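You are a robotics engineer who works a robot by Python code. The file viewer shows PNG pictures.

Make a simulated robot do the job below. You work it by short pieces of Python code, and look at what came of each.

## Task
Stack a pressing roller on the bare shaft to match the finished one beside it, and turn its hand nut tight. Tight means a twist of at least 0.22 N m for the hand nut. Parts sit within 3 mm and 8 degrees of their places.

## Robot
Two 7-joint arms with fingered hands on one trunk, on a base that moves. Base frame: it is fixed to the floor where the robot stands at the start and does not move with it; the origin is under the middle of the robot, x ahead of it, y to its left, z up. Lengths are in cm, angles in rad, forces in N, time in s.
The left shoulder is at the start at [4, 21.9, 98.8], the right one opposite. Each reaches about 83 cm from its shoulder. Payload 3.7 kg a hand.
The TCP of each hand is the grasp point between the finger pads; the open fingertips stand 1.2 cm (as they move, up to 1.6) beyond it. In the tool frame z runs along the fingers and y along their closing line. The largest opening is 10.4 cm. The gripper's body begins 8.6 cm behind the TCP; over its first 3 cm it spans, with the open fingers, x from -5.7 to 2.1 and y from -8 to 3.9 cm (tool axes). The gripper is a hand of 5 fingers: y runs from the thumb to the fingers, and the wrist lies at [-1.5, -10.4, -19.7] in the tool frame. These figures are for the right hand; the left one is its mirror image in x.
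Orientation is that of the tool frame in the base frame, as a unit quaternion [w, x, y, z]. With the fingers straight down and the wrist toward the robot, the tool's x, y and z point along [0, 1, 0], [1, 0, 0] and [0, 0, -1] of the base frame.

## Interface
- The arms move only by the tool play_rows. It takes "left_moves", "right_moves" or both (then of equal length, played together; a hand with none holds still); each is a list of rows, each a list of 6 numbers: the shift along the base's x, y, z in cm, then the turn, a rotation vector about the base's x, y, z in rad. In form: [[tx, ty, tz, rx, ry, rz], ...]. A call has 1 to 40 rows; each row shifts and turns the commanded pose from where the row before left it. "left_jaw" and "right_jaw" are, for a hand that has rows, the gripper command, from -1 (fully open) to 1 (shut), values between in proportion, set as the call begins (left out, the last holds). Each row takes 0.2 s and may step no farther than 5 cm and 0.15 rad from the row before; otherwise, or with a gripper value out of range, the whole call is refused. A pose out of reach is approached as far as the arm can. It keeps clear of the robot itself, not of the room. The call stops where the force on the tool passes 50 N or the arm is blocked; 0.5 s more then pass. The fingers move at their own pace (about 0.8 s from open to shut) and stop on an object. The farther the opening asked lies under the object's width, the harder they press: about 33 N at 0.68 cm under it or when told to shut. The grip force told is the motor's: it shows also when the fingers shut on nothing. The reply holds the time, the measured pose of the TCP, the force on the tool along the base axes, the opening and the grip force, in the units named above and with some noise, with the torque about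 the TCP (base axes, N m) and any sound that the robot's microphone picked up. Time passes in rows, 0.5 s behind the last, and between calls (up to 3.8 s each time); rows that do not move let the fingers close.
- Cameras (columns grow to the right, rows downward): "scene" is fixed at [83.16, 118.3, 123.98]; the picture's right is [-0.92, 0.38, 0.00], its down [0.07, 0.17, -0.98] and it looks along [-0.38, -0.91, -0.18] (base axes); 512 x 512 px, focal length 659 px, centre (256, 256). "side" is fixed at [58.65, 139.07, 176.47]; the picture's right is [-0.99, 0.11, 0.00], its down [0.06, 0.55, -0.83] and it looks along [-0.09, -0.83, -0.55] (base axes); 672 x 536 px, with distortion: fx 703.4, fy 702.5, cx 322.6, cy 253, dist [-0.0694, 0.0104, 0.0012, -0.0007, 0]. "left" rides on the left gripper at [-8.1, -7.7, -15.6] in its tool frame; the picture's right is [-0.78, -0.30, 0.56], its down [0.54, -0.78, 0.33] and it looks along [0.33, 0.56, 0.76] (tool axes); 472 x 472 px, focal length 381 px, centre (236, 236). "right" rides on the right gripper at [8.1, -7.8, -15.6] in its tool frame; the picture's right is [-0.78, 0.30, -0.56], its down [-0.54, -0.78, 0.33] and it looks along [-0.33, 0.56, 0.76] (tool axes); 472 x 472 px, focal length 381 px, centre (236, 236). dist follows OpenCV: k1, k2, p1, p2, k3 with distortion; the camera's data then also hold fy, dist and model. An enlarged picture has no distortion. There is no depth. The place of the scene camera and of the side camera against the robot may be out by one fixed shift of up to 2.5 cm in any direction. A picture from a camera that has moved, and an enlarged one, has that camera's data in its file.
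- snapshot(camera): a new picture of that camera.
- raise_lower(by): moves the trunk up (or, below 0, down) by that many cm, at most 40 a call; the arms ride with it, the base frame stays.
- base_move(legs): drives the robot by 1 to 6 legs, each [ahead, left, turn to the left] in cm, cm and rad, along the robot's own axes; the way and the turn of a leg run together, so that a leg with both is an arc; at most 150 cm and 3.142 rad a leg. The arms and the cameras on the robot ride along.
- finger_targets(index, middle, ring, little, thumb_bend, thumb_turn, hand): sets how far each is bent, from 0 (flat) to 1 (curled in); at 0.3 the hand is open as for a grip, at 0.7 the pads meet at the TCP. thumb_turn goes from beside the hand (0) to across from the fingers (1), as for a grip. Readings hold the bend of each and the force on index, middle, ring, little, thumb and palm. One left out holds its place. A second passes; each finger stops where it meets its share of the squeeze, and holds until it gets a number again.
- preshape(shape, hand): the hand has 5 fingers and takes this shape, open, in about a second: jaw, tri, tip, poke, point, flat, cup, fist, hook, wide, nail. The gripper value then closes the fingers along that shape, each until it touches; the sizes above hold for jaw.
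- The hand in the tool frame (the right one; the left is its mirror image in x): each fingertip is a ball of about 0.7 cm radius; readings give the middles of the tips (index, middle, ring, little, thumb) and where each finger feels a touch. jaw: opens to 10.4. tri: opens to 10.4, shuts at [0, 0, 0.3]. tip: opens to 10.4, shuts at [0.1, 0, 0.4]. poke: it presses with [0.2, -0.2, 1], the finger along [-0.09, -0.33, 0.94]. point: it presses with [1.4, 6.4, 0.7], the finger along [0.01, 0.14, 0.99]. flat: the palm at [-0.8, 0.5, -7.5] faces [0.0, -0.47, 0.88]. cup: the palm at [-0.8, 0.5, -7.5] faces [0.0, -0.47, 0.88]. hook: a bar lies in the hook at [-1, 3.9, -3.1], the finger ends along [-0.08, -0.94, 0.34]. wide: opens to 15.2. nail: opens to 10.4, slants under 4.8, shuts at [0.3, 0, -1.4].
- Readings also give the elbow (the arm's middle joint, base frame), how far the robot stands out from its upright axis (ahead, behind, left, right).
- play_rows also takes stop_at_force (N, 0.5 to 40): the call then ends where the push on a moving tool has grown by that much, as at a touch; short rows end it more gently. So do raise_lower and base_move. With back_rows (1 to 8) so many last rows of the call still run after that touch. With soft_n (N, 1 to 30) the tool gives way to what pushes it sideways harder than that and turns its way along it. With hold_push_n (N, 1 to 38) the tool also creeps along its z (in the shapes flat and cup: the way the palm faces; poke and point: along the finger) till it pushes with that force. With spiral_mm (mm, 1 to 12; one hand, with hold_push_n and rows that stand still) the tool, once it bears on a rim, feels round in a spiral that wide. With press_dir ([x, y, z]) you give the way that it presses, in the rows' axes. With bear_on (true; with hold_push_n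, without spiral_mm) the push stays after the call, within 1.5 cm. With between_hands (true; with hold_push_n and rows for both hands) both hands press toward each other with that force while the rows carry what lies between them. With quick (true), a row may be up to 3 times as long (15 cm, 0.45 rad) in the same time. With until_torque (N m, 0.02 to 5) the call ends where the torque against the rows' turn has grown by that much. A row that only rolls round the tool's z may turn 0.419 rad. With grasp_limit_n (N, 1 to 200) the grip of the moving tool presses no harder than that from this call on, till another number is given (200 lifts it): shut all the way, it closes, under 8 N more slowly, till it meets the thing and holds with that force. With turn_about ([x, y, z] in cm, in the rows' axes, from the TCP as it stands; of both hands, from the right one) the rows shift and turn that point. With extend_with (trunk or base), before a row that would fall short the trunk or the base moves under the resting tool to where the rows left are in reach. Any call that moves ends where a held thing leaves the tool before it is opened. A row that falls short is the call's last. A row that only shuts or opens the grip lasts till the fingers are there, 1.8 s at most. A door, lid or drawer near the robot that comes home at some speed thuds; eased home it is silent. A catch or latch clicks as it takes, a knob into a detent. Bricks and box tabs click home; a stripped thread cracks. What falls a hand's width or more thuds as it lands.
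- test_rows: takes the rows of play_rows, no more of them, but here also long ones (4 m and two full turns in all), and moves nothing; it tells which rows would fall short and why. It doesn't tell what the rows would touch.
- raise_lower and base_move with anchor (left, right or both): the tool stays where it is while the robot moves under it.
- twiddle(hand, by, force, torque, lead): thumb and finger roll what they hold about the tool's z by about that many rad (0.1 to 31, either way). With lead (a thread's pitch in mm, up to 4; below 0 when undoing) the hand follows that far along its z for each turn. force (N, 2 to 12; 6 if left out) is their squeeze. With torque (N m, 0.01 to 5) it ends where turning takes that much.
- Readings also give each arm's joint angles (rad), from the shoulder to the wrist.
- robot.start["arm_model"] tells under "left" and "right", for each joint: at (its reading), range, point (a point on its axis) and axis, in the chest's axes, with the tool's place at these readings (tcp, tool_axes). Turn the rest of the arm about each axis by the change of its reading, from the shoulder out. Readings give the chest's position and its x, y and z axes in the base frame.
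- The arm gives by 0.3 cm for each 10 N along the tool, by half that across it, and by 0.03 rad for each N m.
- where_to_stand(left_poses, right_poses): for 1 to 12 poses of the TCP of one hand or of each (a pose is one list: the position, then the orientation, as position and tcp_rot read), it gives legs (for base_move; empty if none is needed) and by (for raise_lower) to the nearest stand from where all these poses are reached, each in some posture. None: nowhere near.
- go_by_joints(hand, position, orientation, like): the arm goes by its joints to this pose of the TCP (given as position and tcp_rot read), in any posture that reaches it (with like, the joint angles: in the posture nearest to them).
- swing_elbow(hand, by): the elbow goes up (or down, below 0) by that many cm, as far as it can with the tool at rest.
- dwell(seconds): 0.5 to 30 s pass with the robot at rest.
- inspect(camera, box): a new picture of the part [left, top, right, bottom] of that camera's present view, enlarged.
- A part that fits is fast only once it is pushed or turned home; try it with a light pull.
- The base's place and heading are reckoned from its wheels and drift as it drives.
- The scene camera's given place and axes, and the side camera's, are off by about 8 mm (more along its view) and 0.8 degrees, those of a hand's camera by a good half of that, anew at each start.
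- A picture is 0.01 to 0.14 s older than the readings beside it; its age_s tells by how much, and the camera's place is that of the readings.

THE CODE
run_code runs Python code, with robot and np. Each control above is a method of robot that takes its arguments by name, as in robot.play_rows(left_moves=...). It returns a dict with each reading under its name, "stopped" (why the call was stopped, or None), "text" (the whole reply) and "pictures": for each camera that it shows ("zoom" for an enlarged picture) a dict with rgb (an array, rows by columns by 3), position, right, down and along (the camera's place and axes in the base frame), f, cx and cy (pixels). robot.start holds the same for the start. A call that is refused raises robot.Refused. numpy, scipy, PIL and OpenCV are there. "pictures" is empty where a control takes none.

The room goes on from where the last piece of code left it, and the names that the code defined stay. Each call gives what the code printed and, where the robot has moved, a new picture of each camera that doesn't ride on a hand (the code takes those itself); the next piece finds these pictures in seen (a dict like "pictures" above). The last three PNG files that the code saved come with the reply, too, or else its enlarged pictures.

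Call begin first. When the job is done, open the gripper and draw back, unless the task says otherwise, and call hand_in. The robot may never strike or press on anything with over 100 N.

Request:
begin()

```text
The code runs in /workdir/runs/start0.
time: 0.0
left_position: [46.08, 14.88, 106.59]
left_tcp_rot: [0.0, 0.708, 0.707, -0.001]
left_ft_force: [-0.1, -0.1, 0.0]
left_ft_torque: [-0.02, 0.0, -0.01]
left_finger_gap: 10.36
left_gripper_force: 0.0
left_shape: jaw
left_bend: [0.3, 0.3, 0.3, 0.3, 0.3, 0.97]
left_finger forces: [0.0, 0.0, 0.1, 0.1, 0.1, 0.0]
left_fingertips: [[-0.59, 5.68, 0.34], [1.15, 5.91, 0.36], [2.8, 5.99, -0.05], [4.32, 5.73, -1.86], [-0.02, -5.91, 0.26]]
left_joint angles: [1.84, 0.581, -0.946, 1.745, 1.307, -2.011, 1.007]
left_elbow: [30.32, 38.11, 107.21]
right_position: [43.67, -16.69, 110.7]
right_tcp_rot: [-0.002, 0.707, 0.707, 0.0]
right_ft_force: [0.0, 0.1, 0.1]
right_ft_torque: [0.01, -0.03, -0.04]
right_finger_gap: 10.35
right_gripper_force: 0.0
right_shape: jaw
right_bend: [0.3, 0.3, 0.3, 0.3, 0.3, 0.97]
right_finger forces: [0.1, 0.1, 0.0, 0.1, 0.0, 0.0]
right_fingertips: [[0.51, 5.88, 0.29], [-1.05, 5.99, 0.52], [-2.8, 5.9, 0.04], [-4.31, 5.76, -1.92], [-0.02, -5.85, 0.19]]
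right_joint angles: [2.012, 0.641, -1.023, 1.703, -1.689, 2.009, -2.15]
right_elbow: [27.57, -39.47, 111.24]
trunk travel left (down, up): [-22.5, 24.6]
robot x, y, heading: [0.14, -0.43, -0.002]
stands out: [53.8, 42.8, 45.7, 47.3]
chest position: [0.19, 0.08, 98.7]
chest axes: [[1.0, 0.0, -0.0015], [0.0, 1.0, 0.0001], [0.0015, -0.0001, 1.0]]
at 0 s; pictures: scene, side
```

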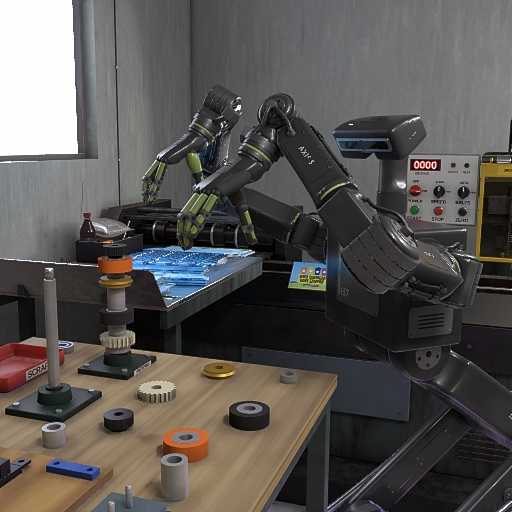

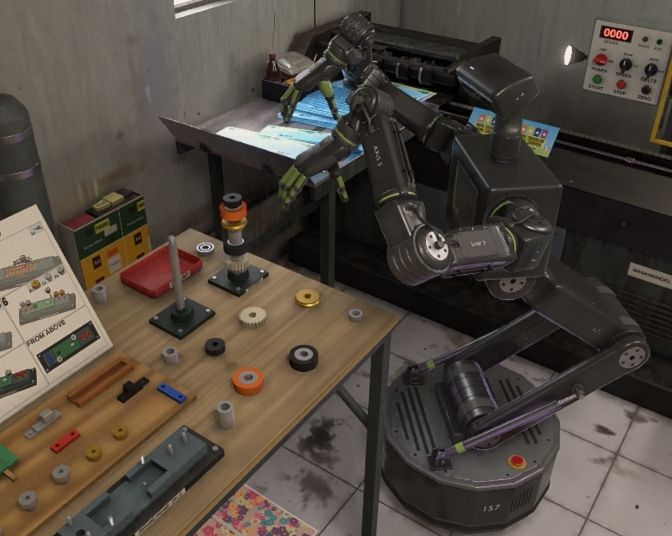

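```python
from PIL import Image
def save(p,name):
    Image.fromarray(np.asarray(p['rgb']).astype(np.uint8)).save(name)
print(robot.start.keys())
print({k:(v if k!='rgb' else None) for k,v in robot.start['pictures']['scene'].items()})
print({k:(v if k!='rgb' else None) for k,v in robot.start['pictures']['side'].items()})
r=robot.inspect(camera='scene',box=[50,240,190,380]); z1=r['pictures']['zoom']; save(z1,'a.png')
print({k:(v if k!='rgb' else v.shape) for k,v in z1.items()})
r=robot.inspect(camera='scene',box=[0,250,340,512]); z2=r['pictures']['zoom']; save(z2,'b.png')
r=robot.inspect(camera='side',box=[130,180,390,440]); z3=r['pictures']['zoom']; save(z3,'c.png')
print(r['text'])
```

```text
dict_keys(['stopped', 'text', 'time', 'left_position', 'left_tcp_rot', 'left_ft_force', 'left_ft_torque', 'left_finger_gap', 'left_gripper_force', 'left_shape', 'left_bend', 'left_finger forces', 'left_fingertips', 'left_joint angles', 'left_elbow', 'right_position', 'right_tcp_rot', 'right_ft_force', 'right_ft_torque', 'right_finger_gap', 'right_gripper_force', 'right_shape', 'right_bend', 'right_finger forces', 'right_fingertips', 'right_joint angles', 'right_elbow', 'trunk travel left (down, up)', 'robot x, y, heading', 'stands out', 'chest position', 'chest axes', 'pictures', 'arm_model'])
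{'position': array([ 83.16, 118.3 , 123.98]), 'right': array([-0.9233,  0.384 ,  0.    ]), 'down': array([ 0.0706,  0.1698, -0.9829]), 'along': array([-0.3774, -0.9076, -0.1839]), 'f': 658.7, 'cx': 256.0, 'cy': 256.0, 'age_s': 0.04, 'rgb': None}
{'position': array([ 58.65, 139.07, 176.47]), 'right': array([-0.9944,  0.1052,  0.    ]), 'down': array([ 0.058 ,  0.5481, -0.8344]), 'along': array([-0.0878, -0.8298, -0.5511]), 'f': 703.4, 'cx': 322.6, 'cy': 253.0, 'fy': 702.5, 'dist': array([-0.0694,  0.0104,  0.0012, -0.0007,  0.    ]), 'model': 'radial', 'age_s': 0.02, 'rgb': None}
{'position': array([ 83.16, 118.3 , 123.98]), 'right': array([-0.9233,  0.384 ,  0.    ]), 'down': array([ 0.0706,  0.1698, -0.9829]), 'along': array([-0.3774, -0.9076, -0.1839]), 'f': 2409.0, 'cx': 753.4, 'cy': 58.5, 'age_s': 0.04, 'rgb': (512, 512, 3)}
2.05 times; it has an f, cx and cy of its own
at 0 s; pictures: a.png, b.png, c.png
```

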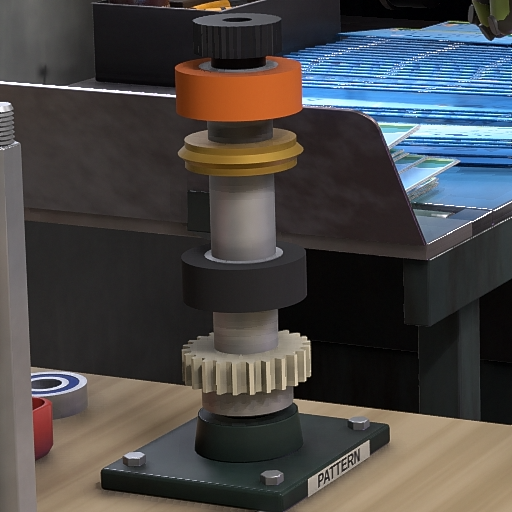

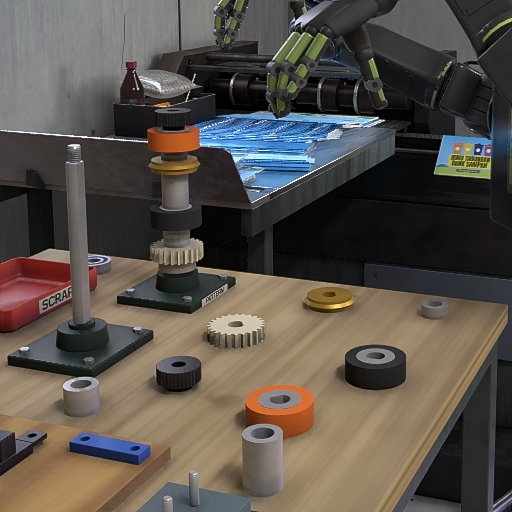

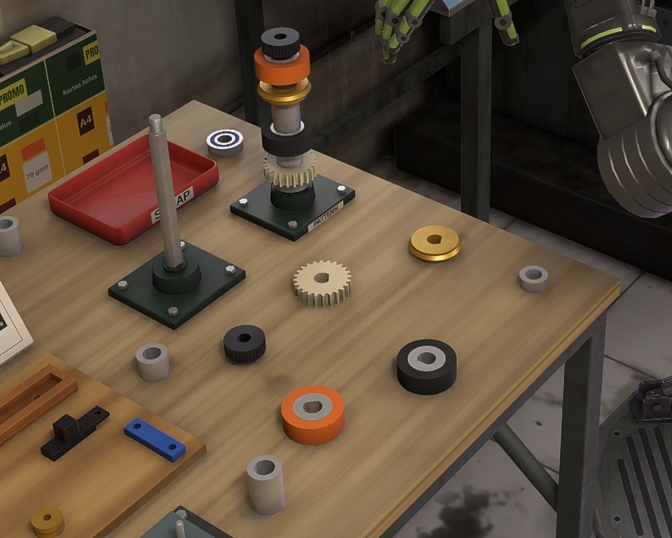

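```python
r=robot.inspect(camera='scene',box=[80,305,160,385]); z1=r['pictures']['zoom']; save(z1,'a.png')
r=robot.inspect(camera='scene',box=[76,240,156,320]); z2=r['pictures']['zoom']; save(z2,'b.png')
r=robot.inspect(camera='scene',box=[0,260,160,425]); z3=r['pictures']['zoom']; save(z3,'c.png')
```

```text
at 0 s; pictures: a.png, b.png, c.png
```

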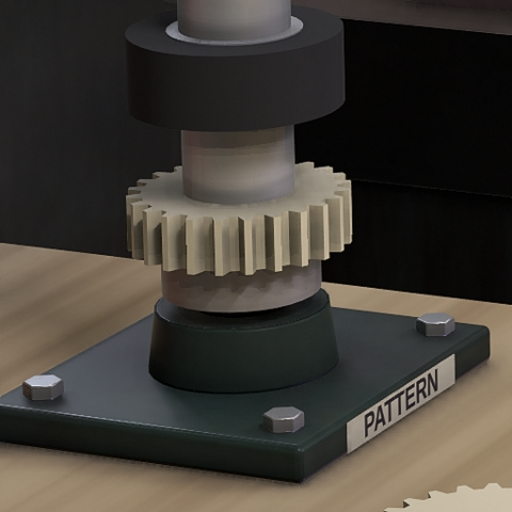

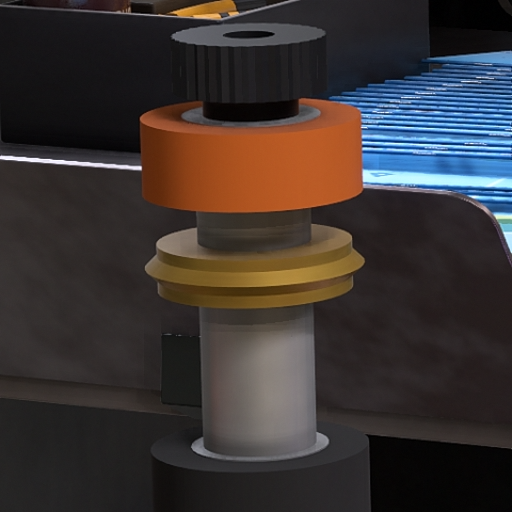

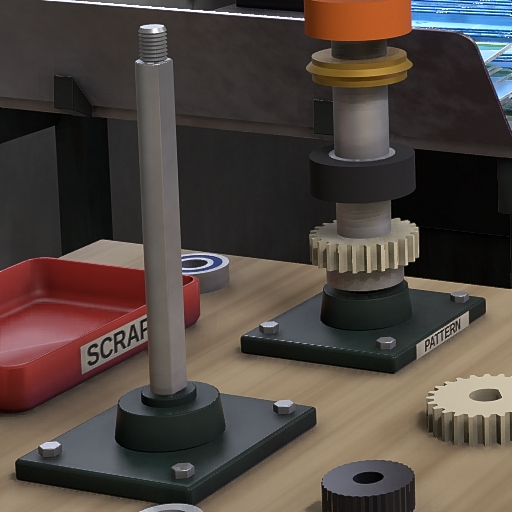

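```python
r=robot.inspect(camera='side',box=[175,185,315,297]); s1=r['pictures']['zoom']; save(s1,'d.png')
r=robot.inspect(camera='side',box=[80,225,230,345]); s2=r['pictures']['zoom']; save(s2,'e.png')
r=robot.inspect(camera='side',box=[0,190,300,536]); s3=r['pictures']['zoom']; save(s3,'f.png')
```

```text
at 0 s; pictures: d.png, e.png, f.png
```

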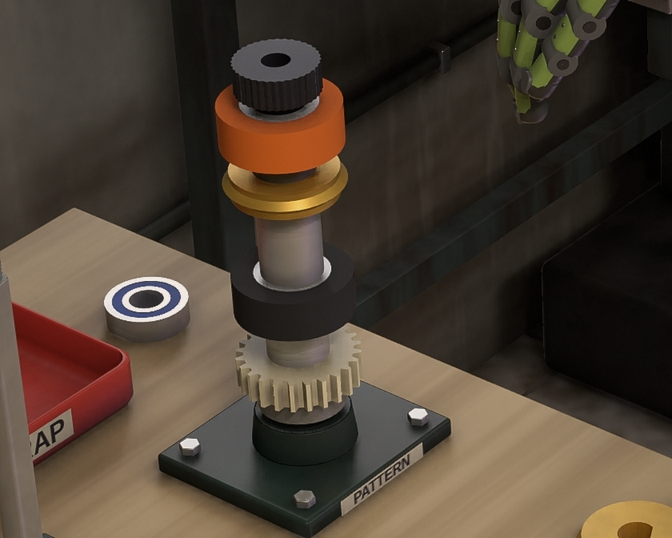

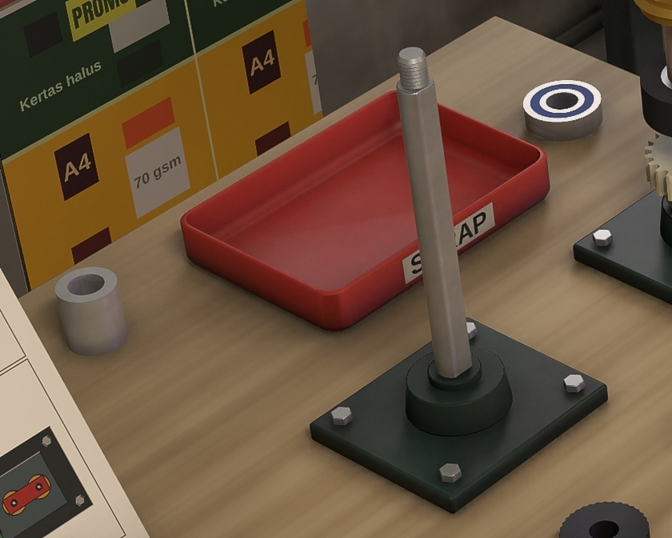

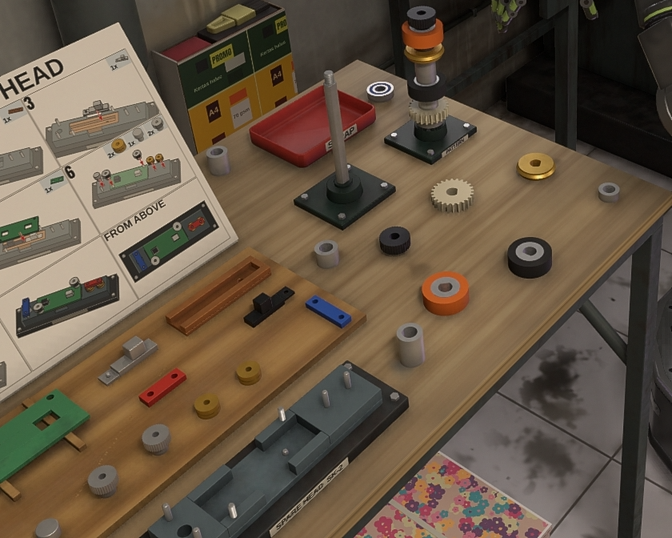

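```python
import cv2
from scipy.spatial.transform import Rotation as Rot
np.set_printoptions(precision=3,suppress=True,linewidth=160)
def ray(c,u,v):
    fy=c.get('fy',c['f'])
    if 'dist' in c and c['dist'] is not None:
        K=np.array([[c['f'],0,c['cx']],[0,fy,c['cy']],[0,0,1]])
        x,y=cv2.undistortPoints(np.array([[[u,v]]],float),K,np.array(c['dist']))[0,0]
    else:
        x,y=(u-c['cx'])/c['f'],(v-c['cy'])/fy
    d=np.array(c['along'])+x*np.array(c['right'])+y*np.array(c['down'])
    return np.array(c['position'],float),d/np.linalg.norm(d)
def proj(c,p):
    p=np.asarray(p,float)-np.array(c['position'])
    z=p@np.array(c['along']); x=p@np.array(c['right'])/z; y=p@np.array(c['down'])/z
    if 'dist' in c and c['dist'] is not None:
        k1,k2,p1,p2,k3=c['dist']; r2=x*x+y*y; k=1+k1*r2+k2*r2**2+k3*r2**3
        x,y=x*k+2*p1*x*y+p2*(r2+2*x*x), y*k+p1*(r2+2*y*y)+2*p2*x*y
    return np.stack([c['cx']+c['f']*x,c['cy']+c.get('fy',c['f'])*y],-1)
def tri(*obs):
    A=np.zeros((3,3));b=np.zeros(3);rs=[]
    for c,u,v in obs:
        o,d=ray(c,u,v);M=np.eye(3)-np.outer(d,d);A+=M;b+=M@o;rs.append((o,M))
    p=np.linalg.solve(A,b)
    return p,[round(float(np.linalg.norm(M@(p-o))),2) for o,M in rs]
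def onz(c,u,v,z):
    o,d=ray(c,u,v);return o+d*(z-o[2])/d[2]
SC=robot.start['pictures']['scene'];SD=robot.start['pictures']['side']
B=robot.inspect(camera='scene',box=[0,250,340,512])['pictures']['zoom']
C=robot.inspect(camera='side',box=[130,180,390,440])['pictures']['zoom']
print(B['rgb'].shape,C['rgb'].shape)
pts={'shaft top':((73,146),(155,117)),'pat top':((173,111),(281,36)),'gear':((235,324),(322,277)),'brass':((329,293),(434,238)),'sp short':((434,303),(533,273)),'black':((375,356),(426,357)),'orange':((279,399),(313,406)),'nut':((178,364),(244,336)),'sp med':((81,383),(152,352)),'sp long':((262,433),(265,467)),'bearing':((94,260),(225,138)),'table corner':((508,304),(622,279)),'far corner':((48,249),(194,100))}
for k,(a,b) in pts.items():
    print(k,*tri((B,*a),(C,*b)))
```

```text
(512, 512, 3) (538, 672, 3)
shaft top [ 75.34   23.079 105.155] [0.1, 0.1]
pat top [ 63.572   9.713 105.65 ] [0.21, 0.21]
gear [60.842 24.308 85.854] [0.23, 0.23]
brass [48.995 19.072 85.798] [0.35, 0.35]
sp short [39.535 26.102 85.784] [0.44, 0.44]
black [51.403 38.551 86.695] [0.41, 0.41]
orange [62.015 43.822 86.71 ] [0.27, 0.27]
nut [68.358 33.405 86.565] [0.23, 0.23]
sp med [76.855 35.105 86.933] [0.13, 0.13]
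sp long [65.991 53.021 88.941] [0.27, 0.27]
bearing [71.511 -3.349 85.506] [0.15, 0.15]
table corner [30.395 26.209 84.358] [0.39, 0.39]
far corner [ 75.981 -15.07   83.937] [0.04, 0.04]
at 0 s; pictures: 011_zoom.png, 012_zoom.png
```

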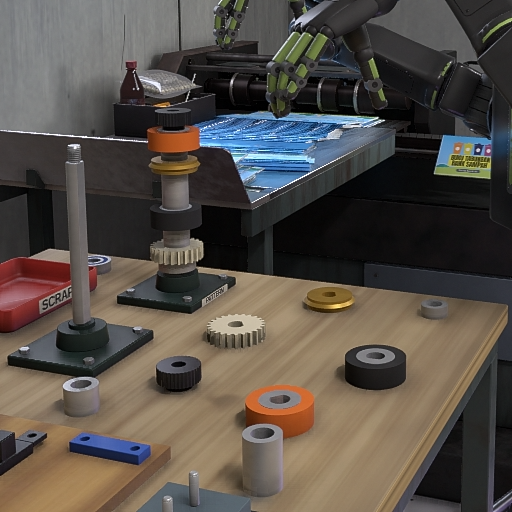

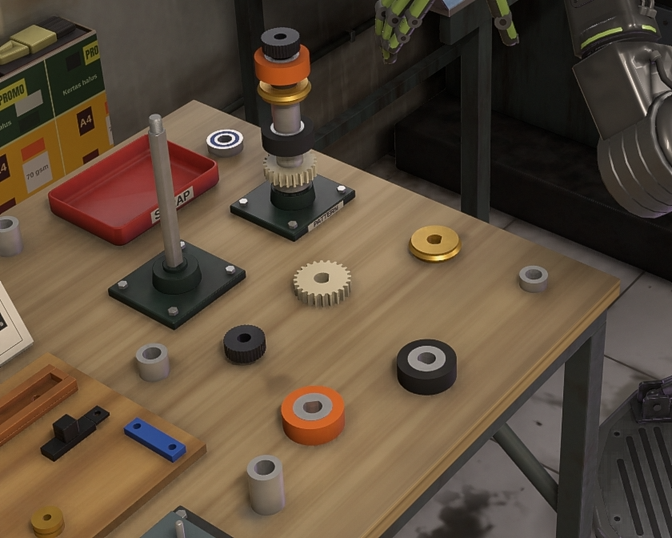

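```python
import pprint
pprint.pprint(robot.start['arm_model'],width=160)
L=robot.snapshot(camera='left')['pictures']['left'];save(L,'a.png')
R=robot.snapshot(camera='right')['pictures']['right'];save(R,'b.png')
print({k:v for k,v in L.items() if k!='rgb'})
print({k:v for k,v in R.items() if k!='rgb'})
r=robot.inspect(camera='side',box=[330,280,672,536]); save(r['pictures']['zoom'],'c.png')
```

```text
{'left': {'at': [1.84028, 0.58119, -0.94614, 1.74568, 1.30673, -2.01097, 1.00618],
          'axis': [[0.0, -1.0, 0.0001],
                   [-0.2676, 0.0001, 0.9635],
                   [-0.8053, -0.549, -0.2236],
                   [0.5265, -0.4889, -0.6956],
                   [-0.1283, 0.7631, -0.6335],
                   [-0.674, -0.5357, -0.5088],
                   [-0.6035, 0.0021, 0.7973]],
          'point': [[3.85, 15.07, 0.06],
                    [3.85, 21.92, 0.06],
                    [11.52, 27.15, 2.19],
                    [29.94, 37.98, 8.52],
                    [32.83, 31.68, 15.14],
                    [35.38, 16.48, 27.75],
                    [38.7, 16.47, 23.36]],
          'range': [[-1.15192, 2.96706],
                    [-0.40143, 2.56563],
                    [-2.56563, 2.56563],
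                    [0.03491, 2.51327],
                    [-2.86234, 2.86234],
                    [-2.00713, 2.00713],
                    [-3.00197, 3.00197]],
          'slides': [False, False, False, False, False, False, False],
          'tcp': [45.87, 14.94, 8.05],
          'tool_axes': [[0.0007, 1.0, -0.0021], [1.0, -0.0007, 0.0022], [0.0022, -0.0021, -1.0]]},
 'right': {'at': [2.01289, 0.64001, -1.02259, 1.70344, -1.68948, 2.00975, -2.15025],
           'axis': [[0.0, -1.0, 0.0001],
                    [0.4292, -0.0001, -0.9032],
                    [0.7244, -0.5972, 0.3443],
                    [-0.6475, -0.418, 0.6372],
                    [0.1387, 0.7575, 0.6379],
                    [-0.6674, 0.5474, -0.5049],
                    [0.6034, 0.0, -0.7975]],
           'point': [[3.85, -15.05, 0.07],
                     [3.85, -21.91, 0.07],
                     [10.75, -27.59, 3.34],
                     [27.3, -39.48, 12.37],
                     [30.1, -33.39, 19.21],
                     [32.87, -18.3, 31.91],
                     [36.18, -18.3, 27.52]],
           'range': [[-1.15192, 2.96706],
                     [-0.40143, 2.56563],
                     [-2.56563, 2.56563],
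                     [0.03491, 2.51327],
                     [-2.86234, 2.86234],
                     [-2.00713, 2.00713],
                     [-3.00197, 3.00197]],
           'slides': [False, False, False, False, False, False, False],
           'tcp': [43.35, -16.8, 12.21],
           'tool_axes': [[-0.0002, 1.0, -0.0001], [1.0, 0.0002, 0.002], [0.002, -0.0001, -1.0]]}}
{'position': array([ 38.39,   6.85, 122.12]), 'right': array([-0.297, -0.777, -0.555]), 'down': array([-0.776,  0.535, -0.333]), 'along': array([ 0.556,  0.332, -0.762]), 'f': 381.4, 'cx': 236.0, 'cy': 236.0, 'age_s': 0.022}
{'position': array([ 36.06,  -8.59, 126.37]), 'right': array([ 0.298, -0.776,  0.556]), 'down': array([-0.777, -0.535, -0.331]), 'along': array([ 0.555, -0.334, -0.762]), 'f': 381.4, 'cx': 236.0, 'cy': 236.0, 'age_s': 0.038}
at 0 s; pictures: a.png, b.png, c.png
```

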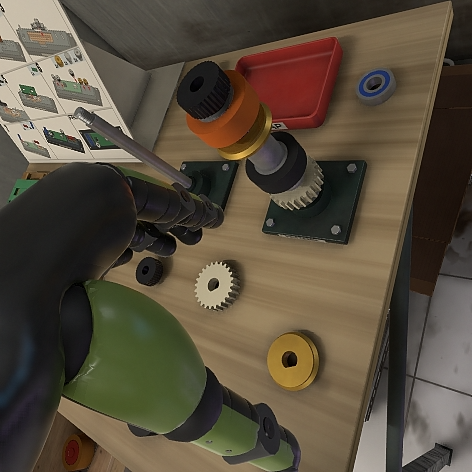

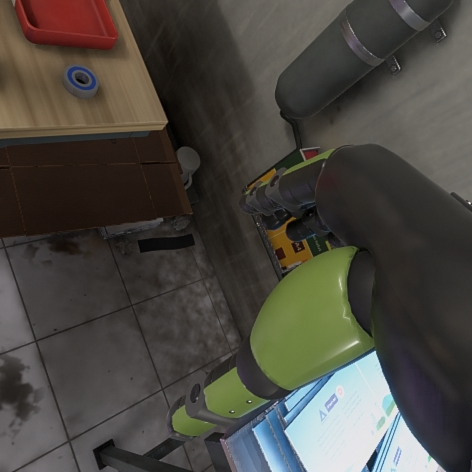

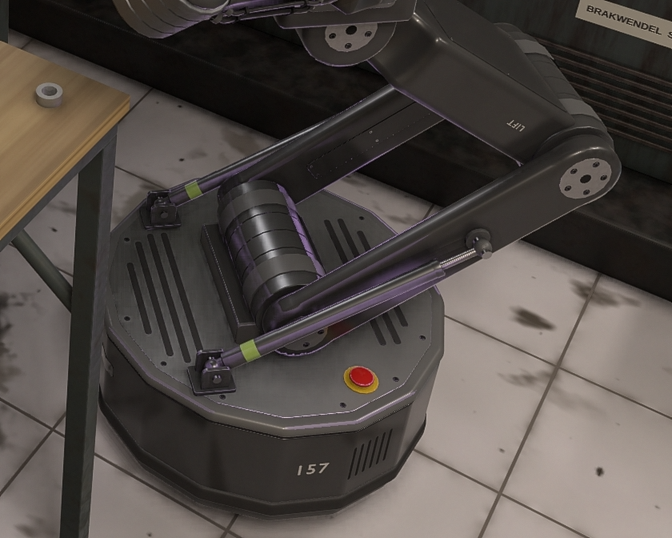

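```python
def zoom(cam,u,v,h,name=None):
    W,H={'scene':(512,512),'side':(672,536),'left':(472,472),'right':(472,472)}[cam]
    hv=h*H/W
    u=min(max(u,h),W-h);v=min(max(v,hv),H-hv)
    p=robot.inspect(camera=cam,box=[int(round(u-h)),int(round(v-hv)),int(round(u+h)),int(round(v+hv))])['pictures']['zoom']
    if name: save(p,name)
    return p
g0=zoom('left',216,286,40);b0=zoom('left',293,361,40);be0=zoom('left',376,86,40);sh0=zoom('left',100,130,45)
def mosaic(ps,name,cols=2):
    ims=[np.asarray(p['rgb'] if isinstance(p,dict) else p).astype(np.uint8) for p in ps]
    h=max(i.shape[0] for i in ims);w=max(i.shape[1] for i in ims)
    rows=(len(ims)+cols-1)//cols
    M=np.zeros((rows*h,cols*w,3),np.uint8)
    for k,i in enumerate(ims):
        M[k//cols*h:k//cols*h+i.shape[0],k%cols*w:k%cols*w+i.shape[1]]=i
    Image.fromarray(M).save(name)
mosaic([g0,b0,be0,sh0],'a.png')
pat0=zoom('left',255,150,100,'b.png')
```

```text
at 0 s; pictures: a.png, b.png
```

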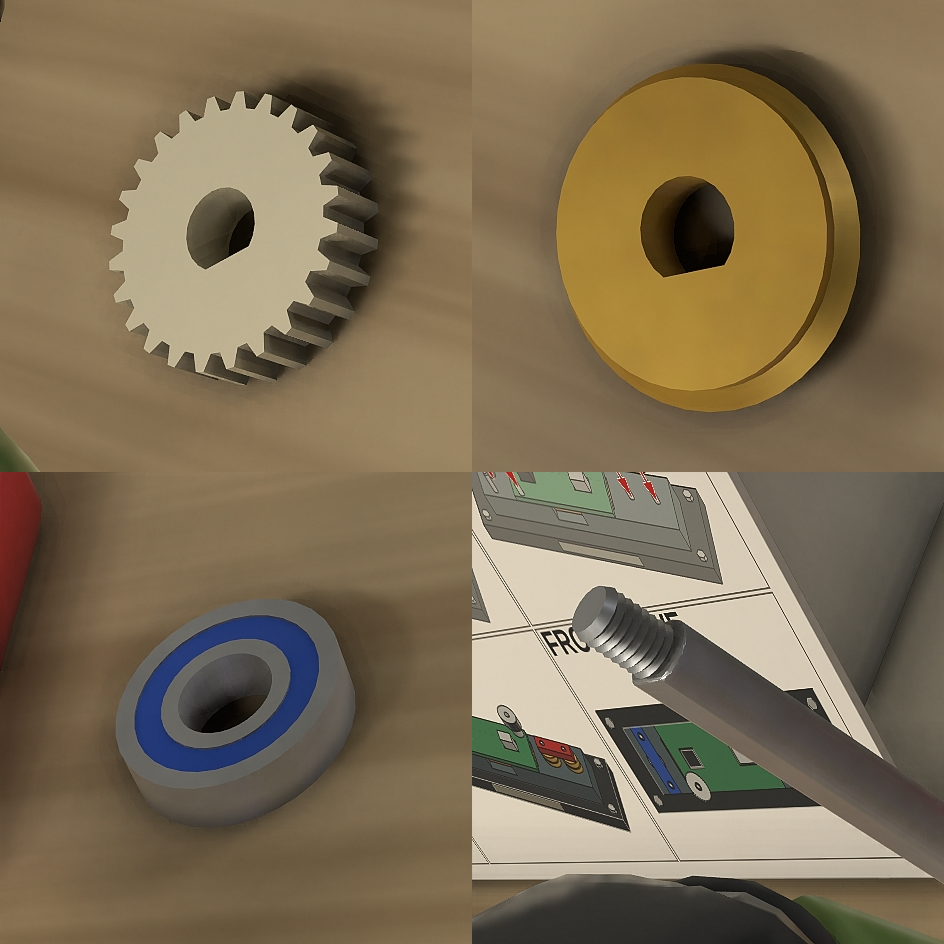

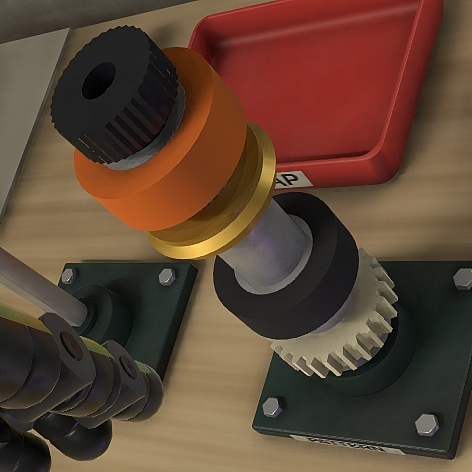

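```python
P1=robot.inspect(camera='scene',box=[80,305,160,385])['pictures']['zoom']
P2=robot.inspect(camera='scene',box=[76,240,156,320])['pictures']['zoom']
pat=np.array([63.57,9.71])
def edge_z(c,xy,r,v):
    # height of the near edge of a circle of radius r about xy that shows at row v
    d=np.array(c['position'][:2])-xy;d/=np.linalg.norm(d)
    zs=np.linspace(80,110,3001);P=np.c_[np.tile(xy+r*d,(len(zs),1)),zs]
    vv=proj(c,P)[:,1];return zs[np.argmin(abs(vv-v))]
def width(c,xy,z,px):
    return px*((np.r_[xy,z]-c['position'])@c['along'])/c['f']
for nm,c,z,px in [('bearing',P1,88,161),('gear',P1,89,225),('sp',P1,91,113),('black',P1,93,218),('sp long',P2,97,113),('brass cyl',P2,99,197),('brass ridge',P2,99,220),('orange',P2,102,221),('nut',P2,105,155),('collar',P2,104,95)]:
    print(nm,round(width(c,pat,z,px),2))
for nm,c,r,v in [('bearing bot',P1,1.75,312),('gear bot',P1,2.5,276),('gear top',P1,2.5,217),('gear top at spacer',P1,1.25,205),('black bot',P1,2.45,131),('black top',P1,2.45,56),('black top at spacer',P1,1.25,41),('black top',P2,2.45,471),('spacer bot',P2,1.25,459),('brass bot',P2,2.2,308),('brass top',P2,2.2,258),('brass top at spacer',P2,1.25,251),('orange bot',P2,2.45,212),('orange top',P2,2.45,133),('nut head bot',P2,1.7,103),('nut top',P2,1.7,46)]:
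    print(nm,round(edge_z(c,pat,r,v),2))
zs=[zoom('scene',288,377,20),zoom('scene',54,434,20),zoom('scene',174,476,28),zoom('scene',118,420,24)]
mosaic(zs,'a.png')
zt=[zoom('side',356,315,20),zoom('side',171,355,20),zoom('side',226,415,20),zoom('side',99,294,20)]
mosaic(zt,'b.png')
```

```text
bearing 4.3
gear 6.0
sp 3.0
black 5.77
sp long 2.97
brass cyl 5.17
brass ridge 5.77
orange 5.77
nut 4.02
collar 2.47
bearing bot 87.37
gear bot 88.61
gear top 90.22
gear top at spacer 90.15
black bot 92.52
black top 94.54
black top at spacer 94.62
black top 94.56
spacer bot 94.56
brass bot 98.83
brass top 100.15
brass top at spacer 100.13
orange bot 101.41
orange top 103.47
nut head bot 104.11
nut top 105.59
at 0 s; pictures: a.png, b.png
```

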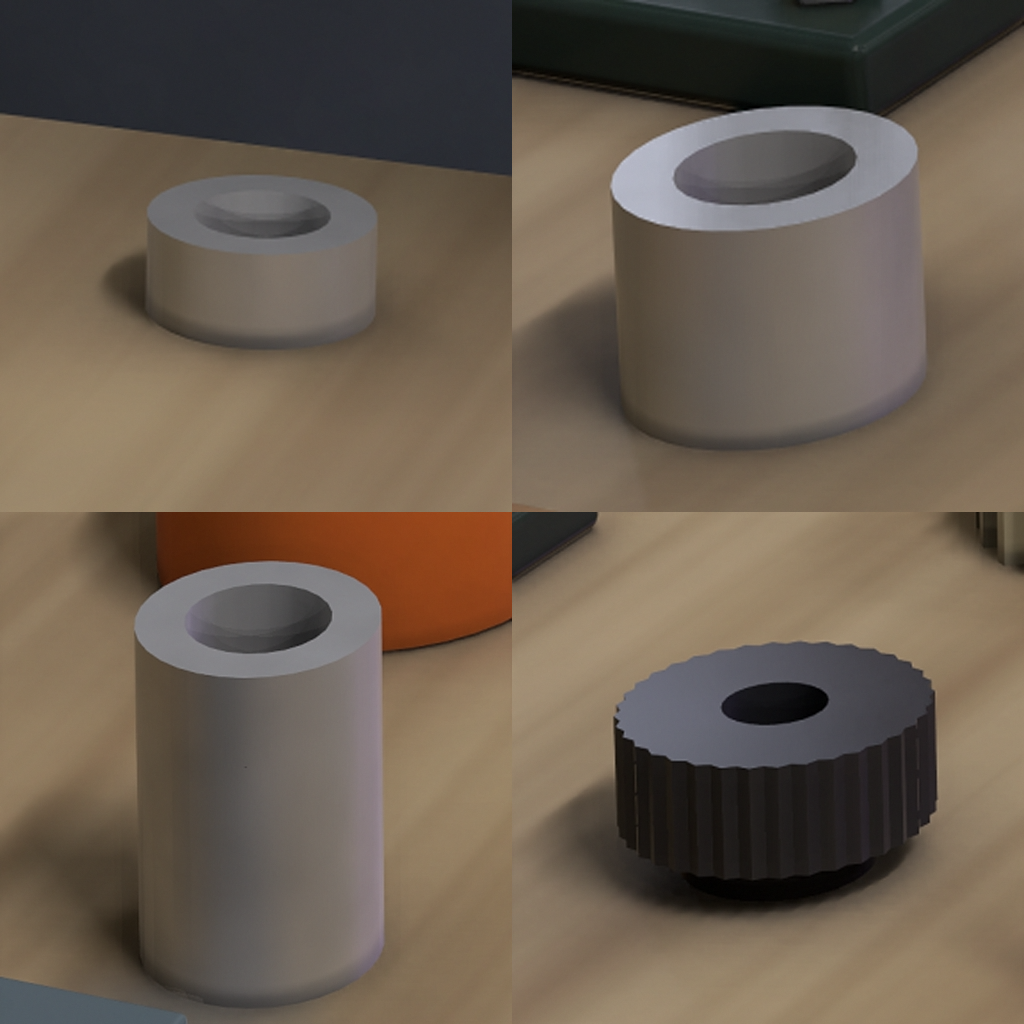

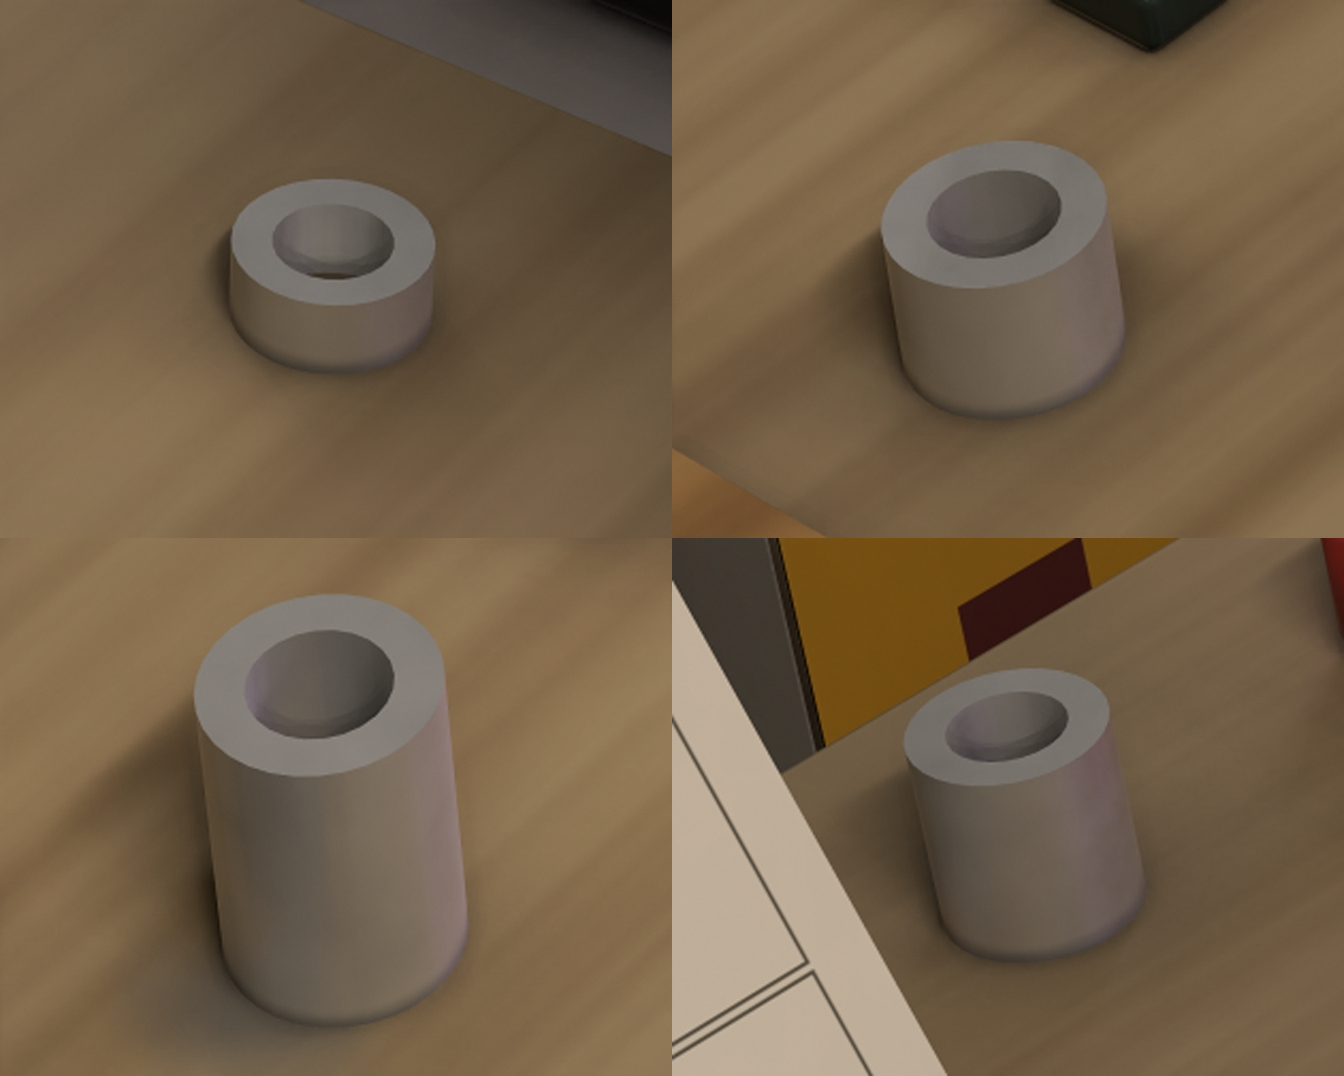

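```python
for nm,c,r,v in [('bearing bot',P1,2.15,312),('gear bot',P1,3.0,276),('gear top',P1,3.0,217),('gear top at spacer',P1,1.5,205),('black bot',P1,2.9,131),('black top',P1,2.9,56),('black top at spacer',P1,1.5,41),('black top',P2,2.9,471),('spacer bot',P2,1.5,459),('brass bot',P2,2.6,308),('brass top',P2,2.6,258),('brass top at spacer',P2,1.5,251),('orange bot',P2,2.9,212),('orange top',P2,2.9,133),('nut head bot',P2,2.0,103),('nut top',P2,2.0,46)]:
    print(nm,round(edge_z(c,pat,r,v),2))
def height(c,bot,top,z0=84.4):
    p=onz(c,*bot,z0);zz=np.linspace(z0,z0+8,801);P=np.c_[np.tile(p[:2],(801,1)),zz]
    v=proj(c,P)[:,1];return p,zz[np.argmin(abs(v-top[1]))]-z0
print('scene short',height(zs[0],(262,349),(262,253)))
print('scene med',height(zs[1],(775-512,447),(765-512,228)))
print('scene long',height(zs[2],(262,1007-512),(260,678-512)))
print('side short',height(zt[0],(332,374),(333,305)))
print('side med',height(zt[1],(1005-672,419),(985-672,288)))
print('side long',height(zt[2],(338,1026-538),(312,777-538)))
print('side far',height(zt[3],(1035-672,962-538),(1000-672,785-538)))
for sh in ['tri','tip']:
    r=robot.preshape(shape=sh,hand='left')
    print(sh,r['left_fingertips'],r['left_bend'],r['left_finger_gap'])
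z=[zoom('scene',215,200,60),zoom('side',320,170,60)]
mosaic(z,'a.png')
save(robot.snapshot(camera='left')['pictures']['left'],'b.png')
```

```text
bearing bot 87.51
gear bot 88.77
gear top 90.37
gear top at spacer 90.23
black bot 92.66
black top 94.66
black top at spacer 94.68
black top 94.69
spacer bot 94.63
brass bot 98.93
brass top 100.24
brass top at spacer 100.18
orange bot 101.51
orange top 103.55
nut head bot 104.16
nut top 105.64
scene short (array([40.008, 28.065, 84.4  ]), np.float64(1.2600000000000051))
scene med (array([76.923, 36.476, 84.4  ]), np.float64(2.3299999999999983))
scene long (array([66.141, 54.277, 84.4  ]), np.float64(4.239999999999995))
side short (array([39.903, 27.016, 84.4  ]), np.float64(1.230000000000004))
side med (array([77.061, 36.277, 84.4  ]), np.float64(2.269999999999996))
side long (array([66.357, 53.814, 84.4  ]), np.float64(4.1200000000000045))
side far (array([93.53 , 15.414, 84.4  ]), np.float64(3.2099999999999937))
tri [[-0.78, 5.84, 0.23], [0.84, 5.91, 0.36], [2.48, -0.78, -4.93], [3.66, -0.97, -5.43], [-0.02, -5.91, 0.26]] [0.31, 0.3, 0.92, 0.92, 0.3, 0.97] 10.21
tip [[0.1, 5.73, 0.28], [0.97, -0.41, -4.18], [2.58, -0.72, -5.45], [3.61, -0.79, -6.07], [0.0, -6.0, 0.19]] [0.31, 0.9, 0.95, 0.96, 0.3, 0.97] 10.2
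at 2 s; pictures: scene, side, a.png, b.png
```

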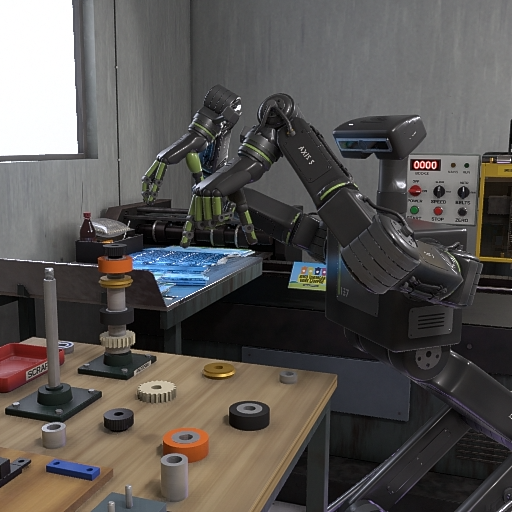

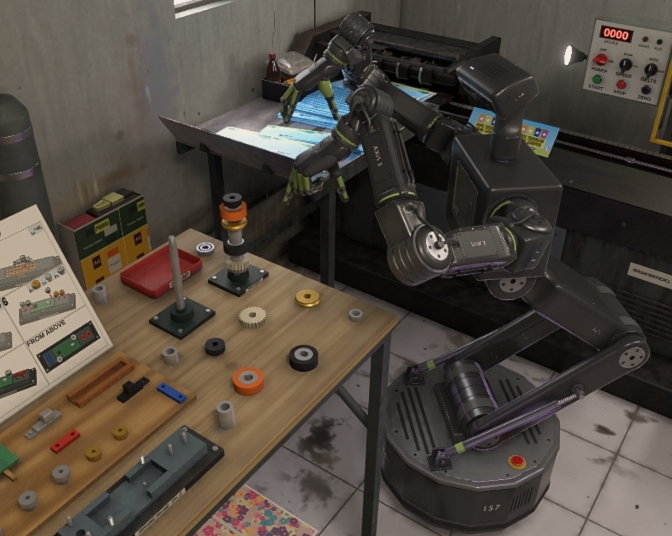

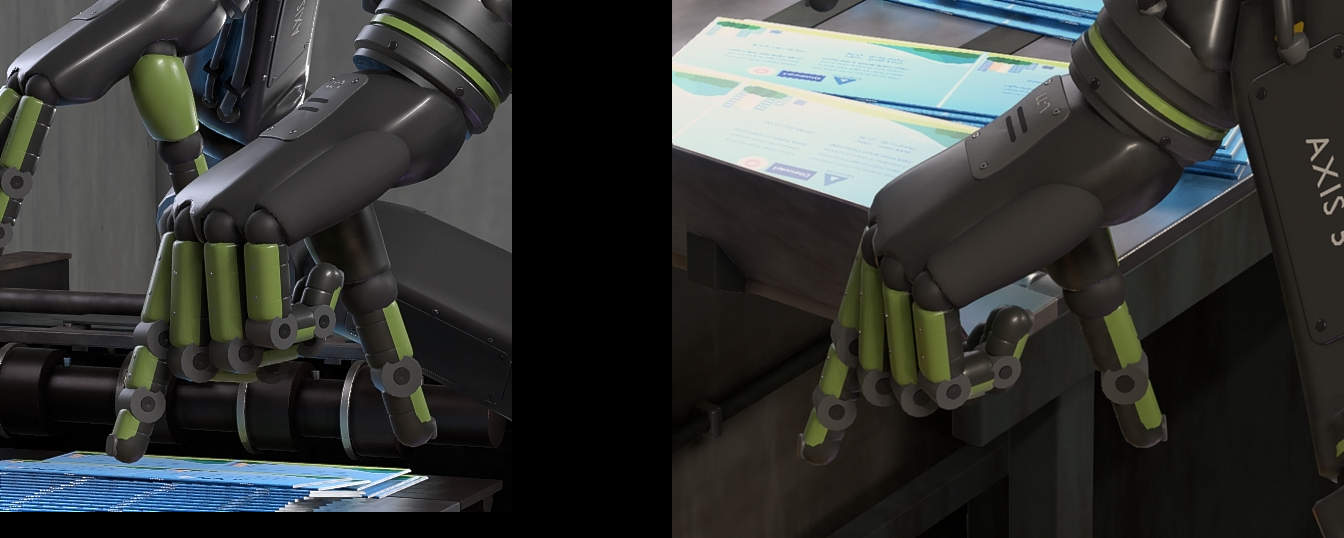

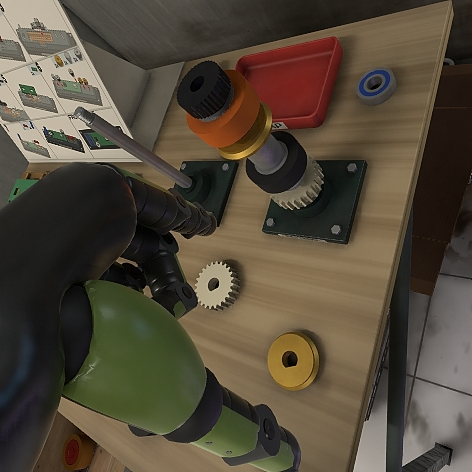

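```python
zs=[zoom('scene',50,285,22),zoom('scene',54,390,22),zoom('scene',186,441,28),zoom('scene',249,413,28)]
mosaic(zs,'a.png')
zt=[zoom('side',173,246,20),zoom('side',181,308,20),zoom('side',248,380,22),zoom('side',303,357,22)]
mosaic(zt,'b.png')
```

```text
at 2 s; pictures: a.png, b.png
```

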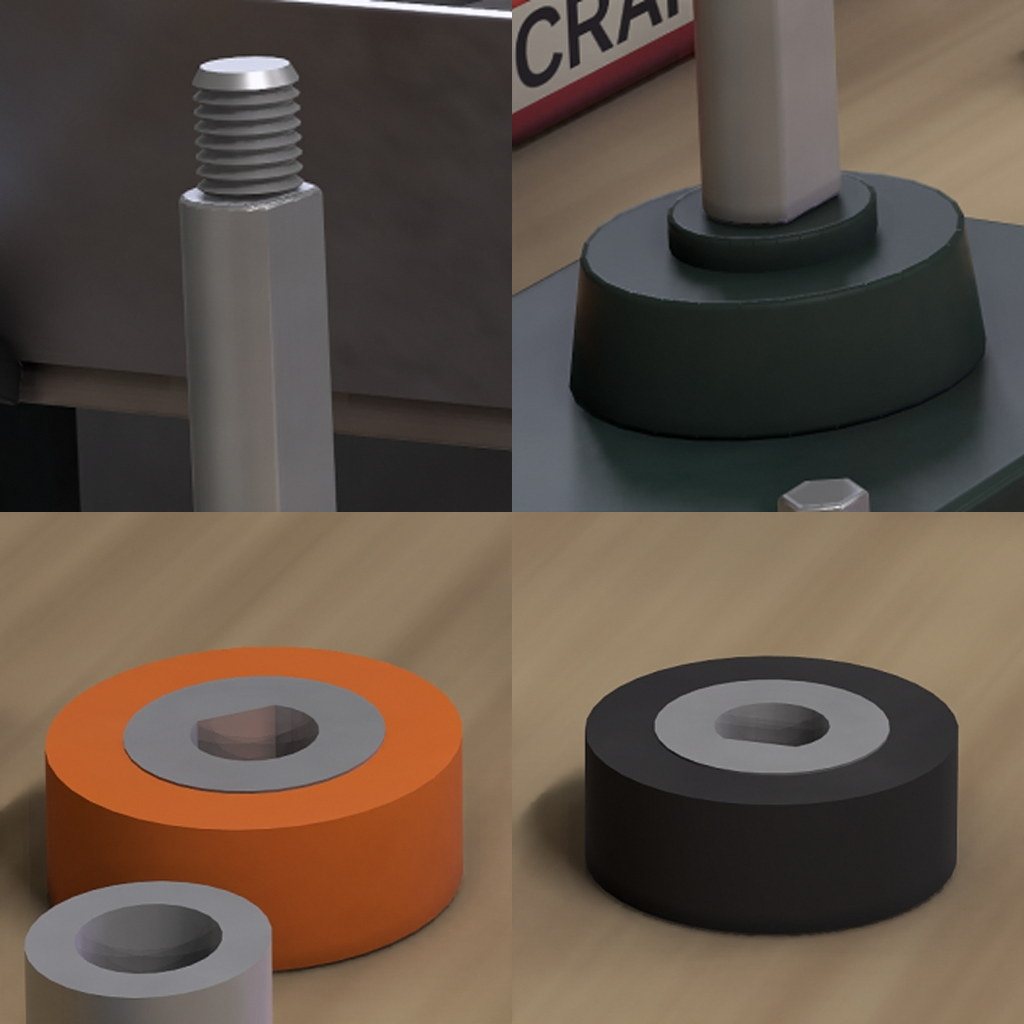

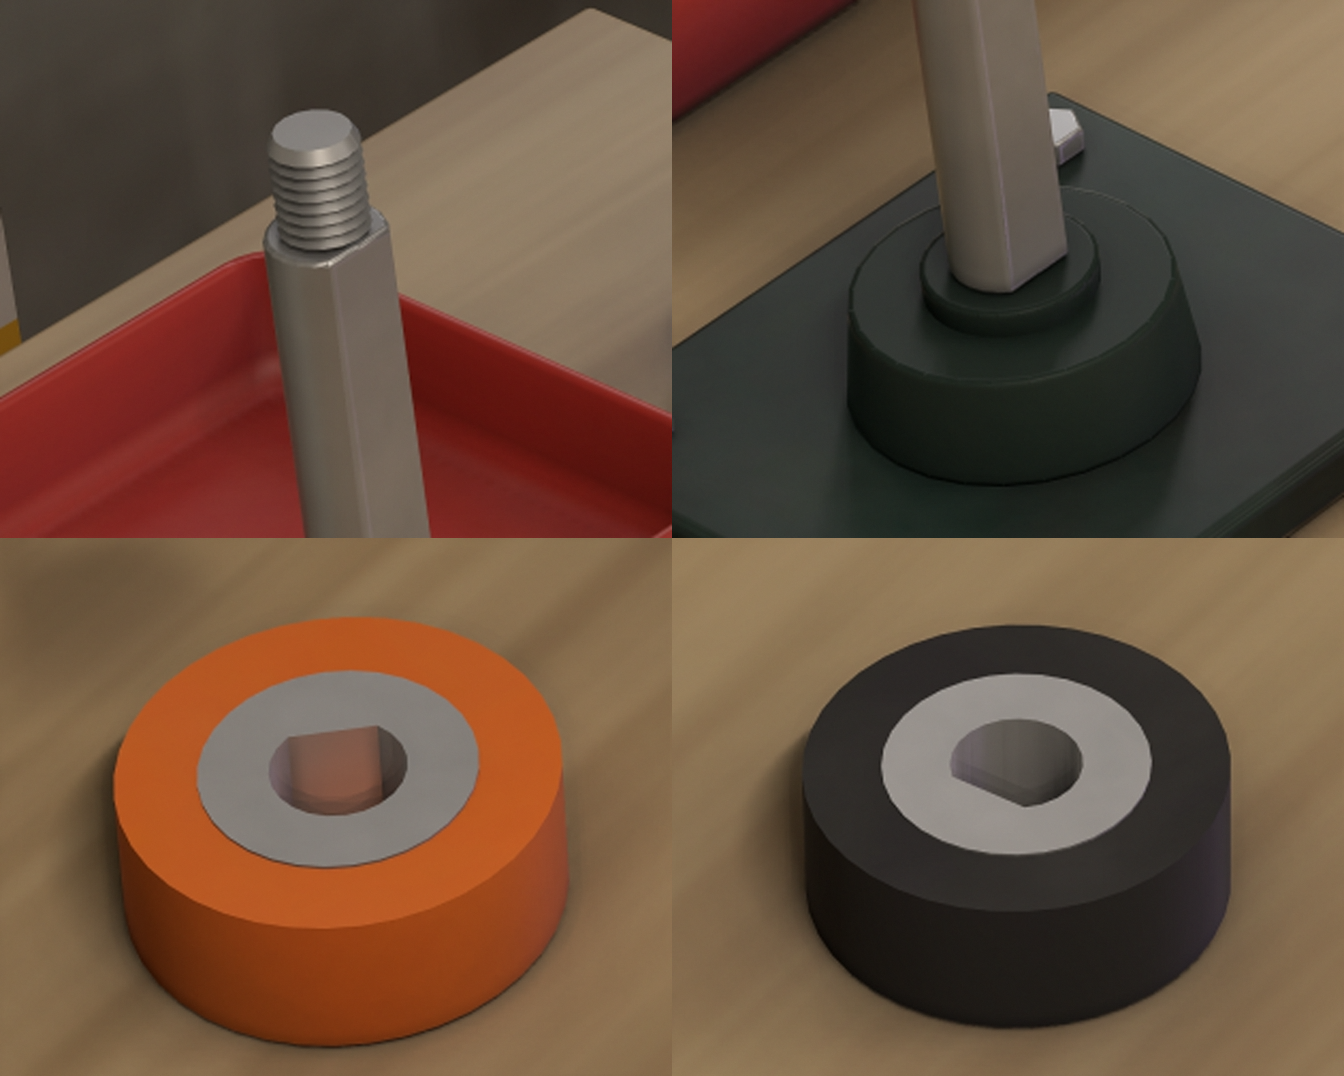

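```python
def flat(c,a,b,ctr,z):
    A,Bp,Cc=onz(c,*a,z),onz(c,*b,z),onz(c,*ctr,z)
    t=(Bp-A)[:2];n=np.array([t[1],-t[0]]);n/=np.linalg.norm(n)
    if n@((A-Cc)[:2])<0:n=-n
    return round(np.degrees(np.arctan2(n[1],n[0])),1),'len',round(np.linalg.norm(t),2),'dist',round(n@((A-Cc)[:2]),2),Cc
print('shaft side',flat(zt[1],(1013-672,291),(1067-672,254),(1008-672,262),87.4))
print('shaft scene',flat(zs[1],(784-512,224),(840-512,194),(771-512,203),87.4))
print('orange',flat(zt[2],(289,737-538),(378,726-538),(338,768-538),86.5))
print('black',flat(zt[3],(952-672,775-538),(1025-672,807-538),(1017-672,763-538),86.5))
print('gear',flat(g0,(206,269),(249,246),(221,229),85.9))
print('brass',flat(b0,(664-472,277),(725-472,265),(687-472,229),85.8))
sx=np.array([75.34,23.08])
print('shaft dia',width(zs[0],sx,103,143),'thread',width(zs[0],sx,104,106),'bore',width(zt[2],np.array([62,43.8]),86.5,138), 'orange',width(zt[2],np.array([62,43.8]),86.5,450))
print('top',edge_z(zs[0],sx,0,65),'shoulder',edge_z(zs[0],sx,0.8,209),'seat',edge_z(zs[1],sx,0.8,224),'pitch',(edge_z(zs[0],sx,0.6,91)-edge_z(zs[0],sx,0.6,182))/6)
# base plate edges
for c,a,b in [(C,(109,287),(174,324)),(C,(174,324),(245,270)),(C,(622,279),(390,530)),(C,(622,279),(194,100))]:
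    d=onz(c,*b,85.2)-onz(c,*a,85.2);print(np.degrees(np.arctan2(d[1],d[0])))
AM=robot.start['arm_model']
def fk(hand,q,chest,axes=np.eye(3),full=False):
    m=AM[hand];Rm=np.eye(3);t=np.zeros(3);pts=[];axs=[]
    for i in range(7):
        a=np.array(m['axis'][i]);a/=np.linalg.norm(a);p=np.array(m['point'][i])
        pts.append(Rm@p+t);axs.append(Rm@a)
        Ri=Rot.from_rotvec(a*(q[i]-m['at'][i])).as_matrix()
        t=t+Rm@(p-Ri@p);Rm=Rm@Ri
    A=np.array(axes).T
    P=A@(Rm@np.array(m['tcp'])+t)+chest;Q=A@Rm@np.array(m['tool_axes']).T
    if full:return P,Q,[A@p+chest for p in pts],[A@a for a in axs]
    return P,Q
print(fk('left',r['left_joint angles'],np.array(r['chest position']),r['chest axes']),r['left_position'])
```

```text
shaft side (np.float64(137.7), 'len', np.float64(1.05), 'dist', np.float64(0.54), array([75.63 , 22.191, 87.4  ]))
shaft scene (np.float64(135.2), 'len', np.float64(1.08), 'dist', np.float64(0.61), array([75.326, 22.078, 87.4  ]))
orange (np.float64(-85.8), 'len', np.float64(1.12), 'dist', np.float64(0.67), array([62.255, 43.365, 86.5  ]))
black (np.float64(51.3), 'len', np.float64(1.15), 'dist', np.float64(0.65), array([51.593, 38.034, 86.5  ]))
gear (np.float64(175.2), 'len', np.float64(1.14), 'dist', np.float64(0.67), array([60.617, 27.795, 85.9  ]))
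brass (np.float64(166.0), 'len', np.float64(1.16), 'dist', np.float64(0.69), array([48.422, 22.057, 85.8  ]))
shaft dia 1.7393646578559407 thread 1.2867760534384012 bore 1.7237191710056345 orange 5.6208233837140265
top 105.16 shoulder 103.55 seat 87.8 pitch 0.18666666666666742
136.67118162021248
-130.55640636701148
50.191500279193306
-41.48683718545678
(array([ 46.083,  15.031, 106.678]), array([[ 0.001,  1.   , -0.001],
       [ 1.   , -0.001, -0.002],
       [-0.002, -0.001, -1.   ]])) [46.1, 14.91, 106.59]
at 2 s; pictures: none, as the robot has not moved
```

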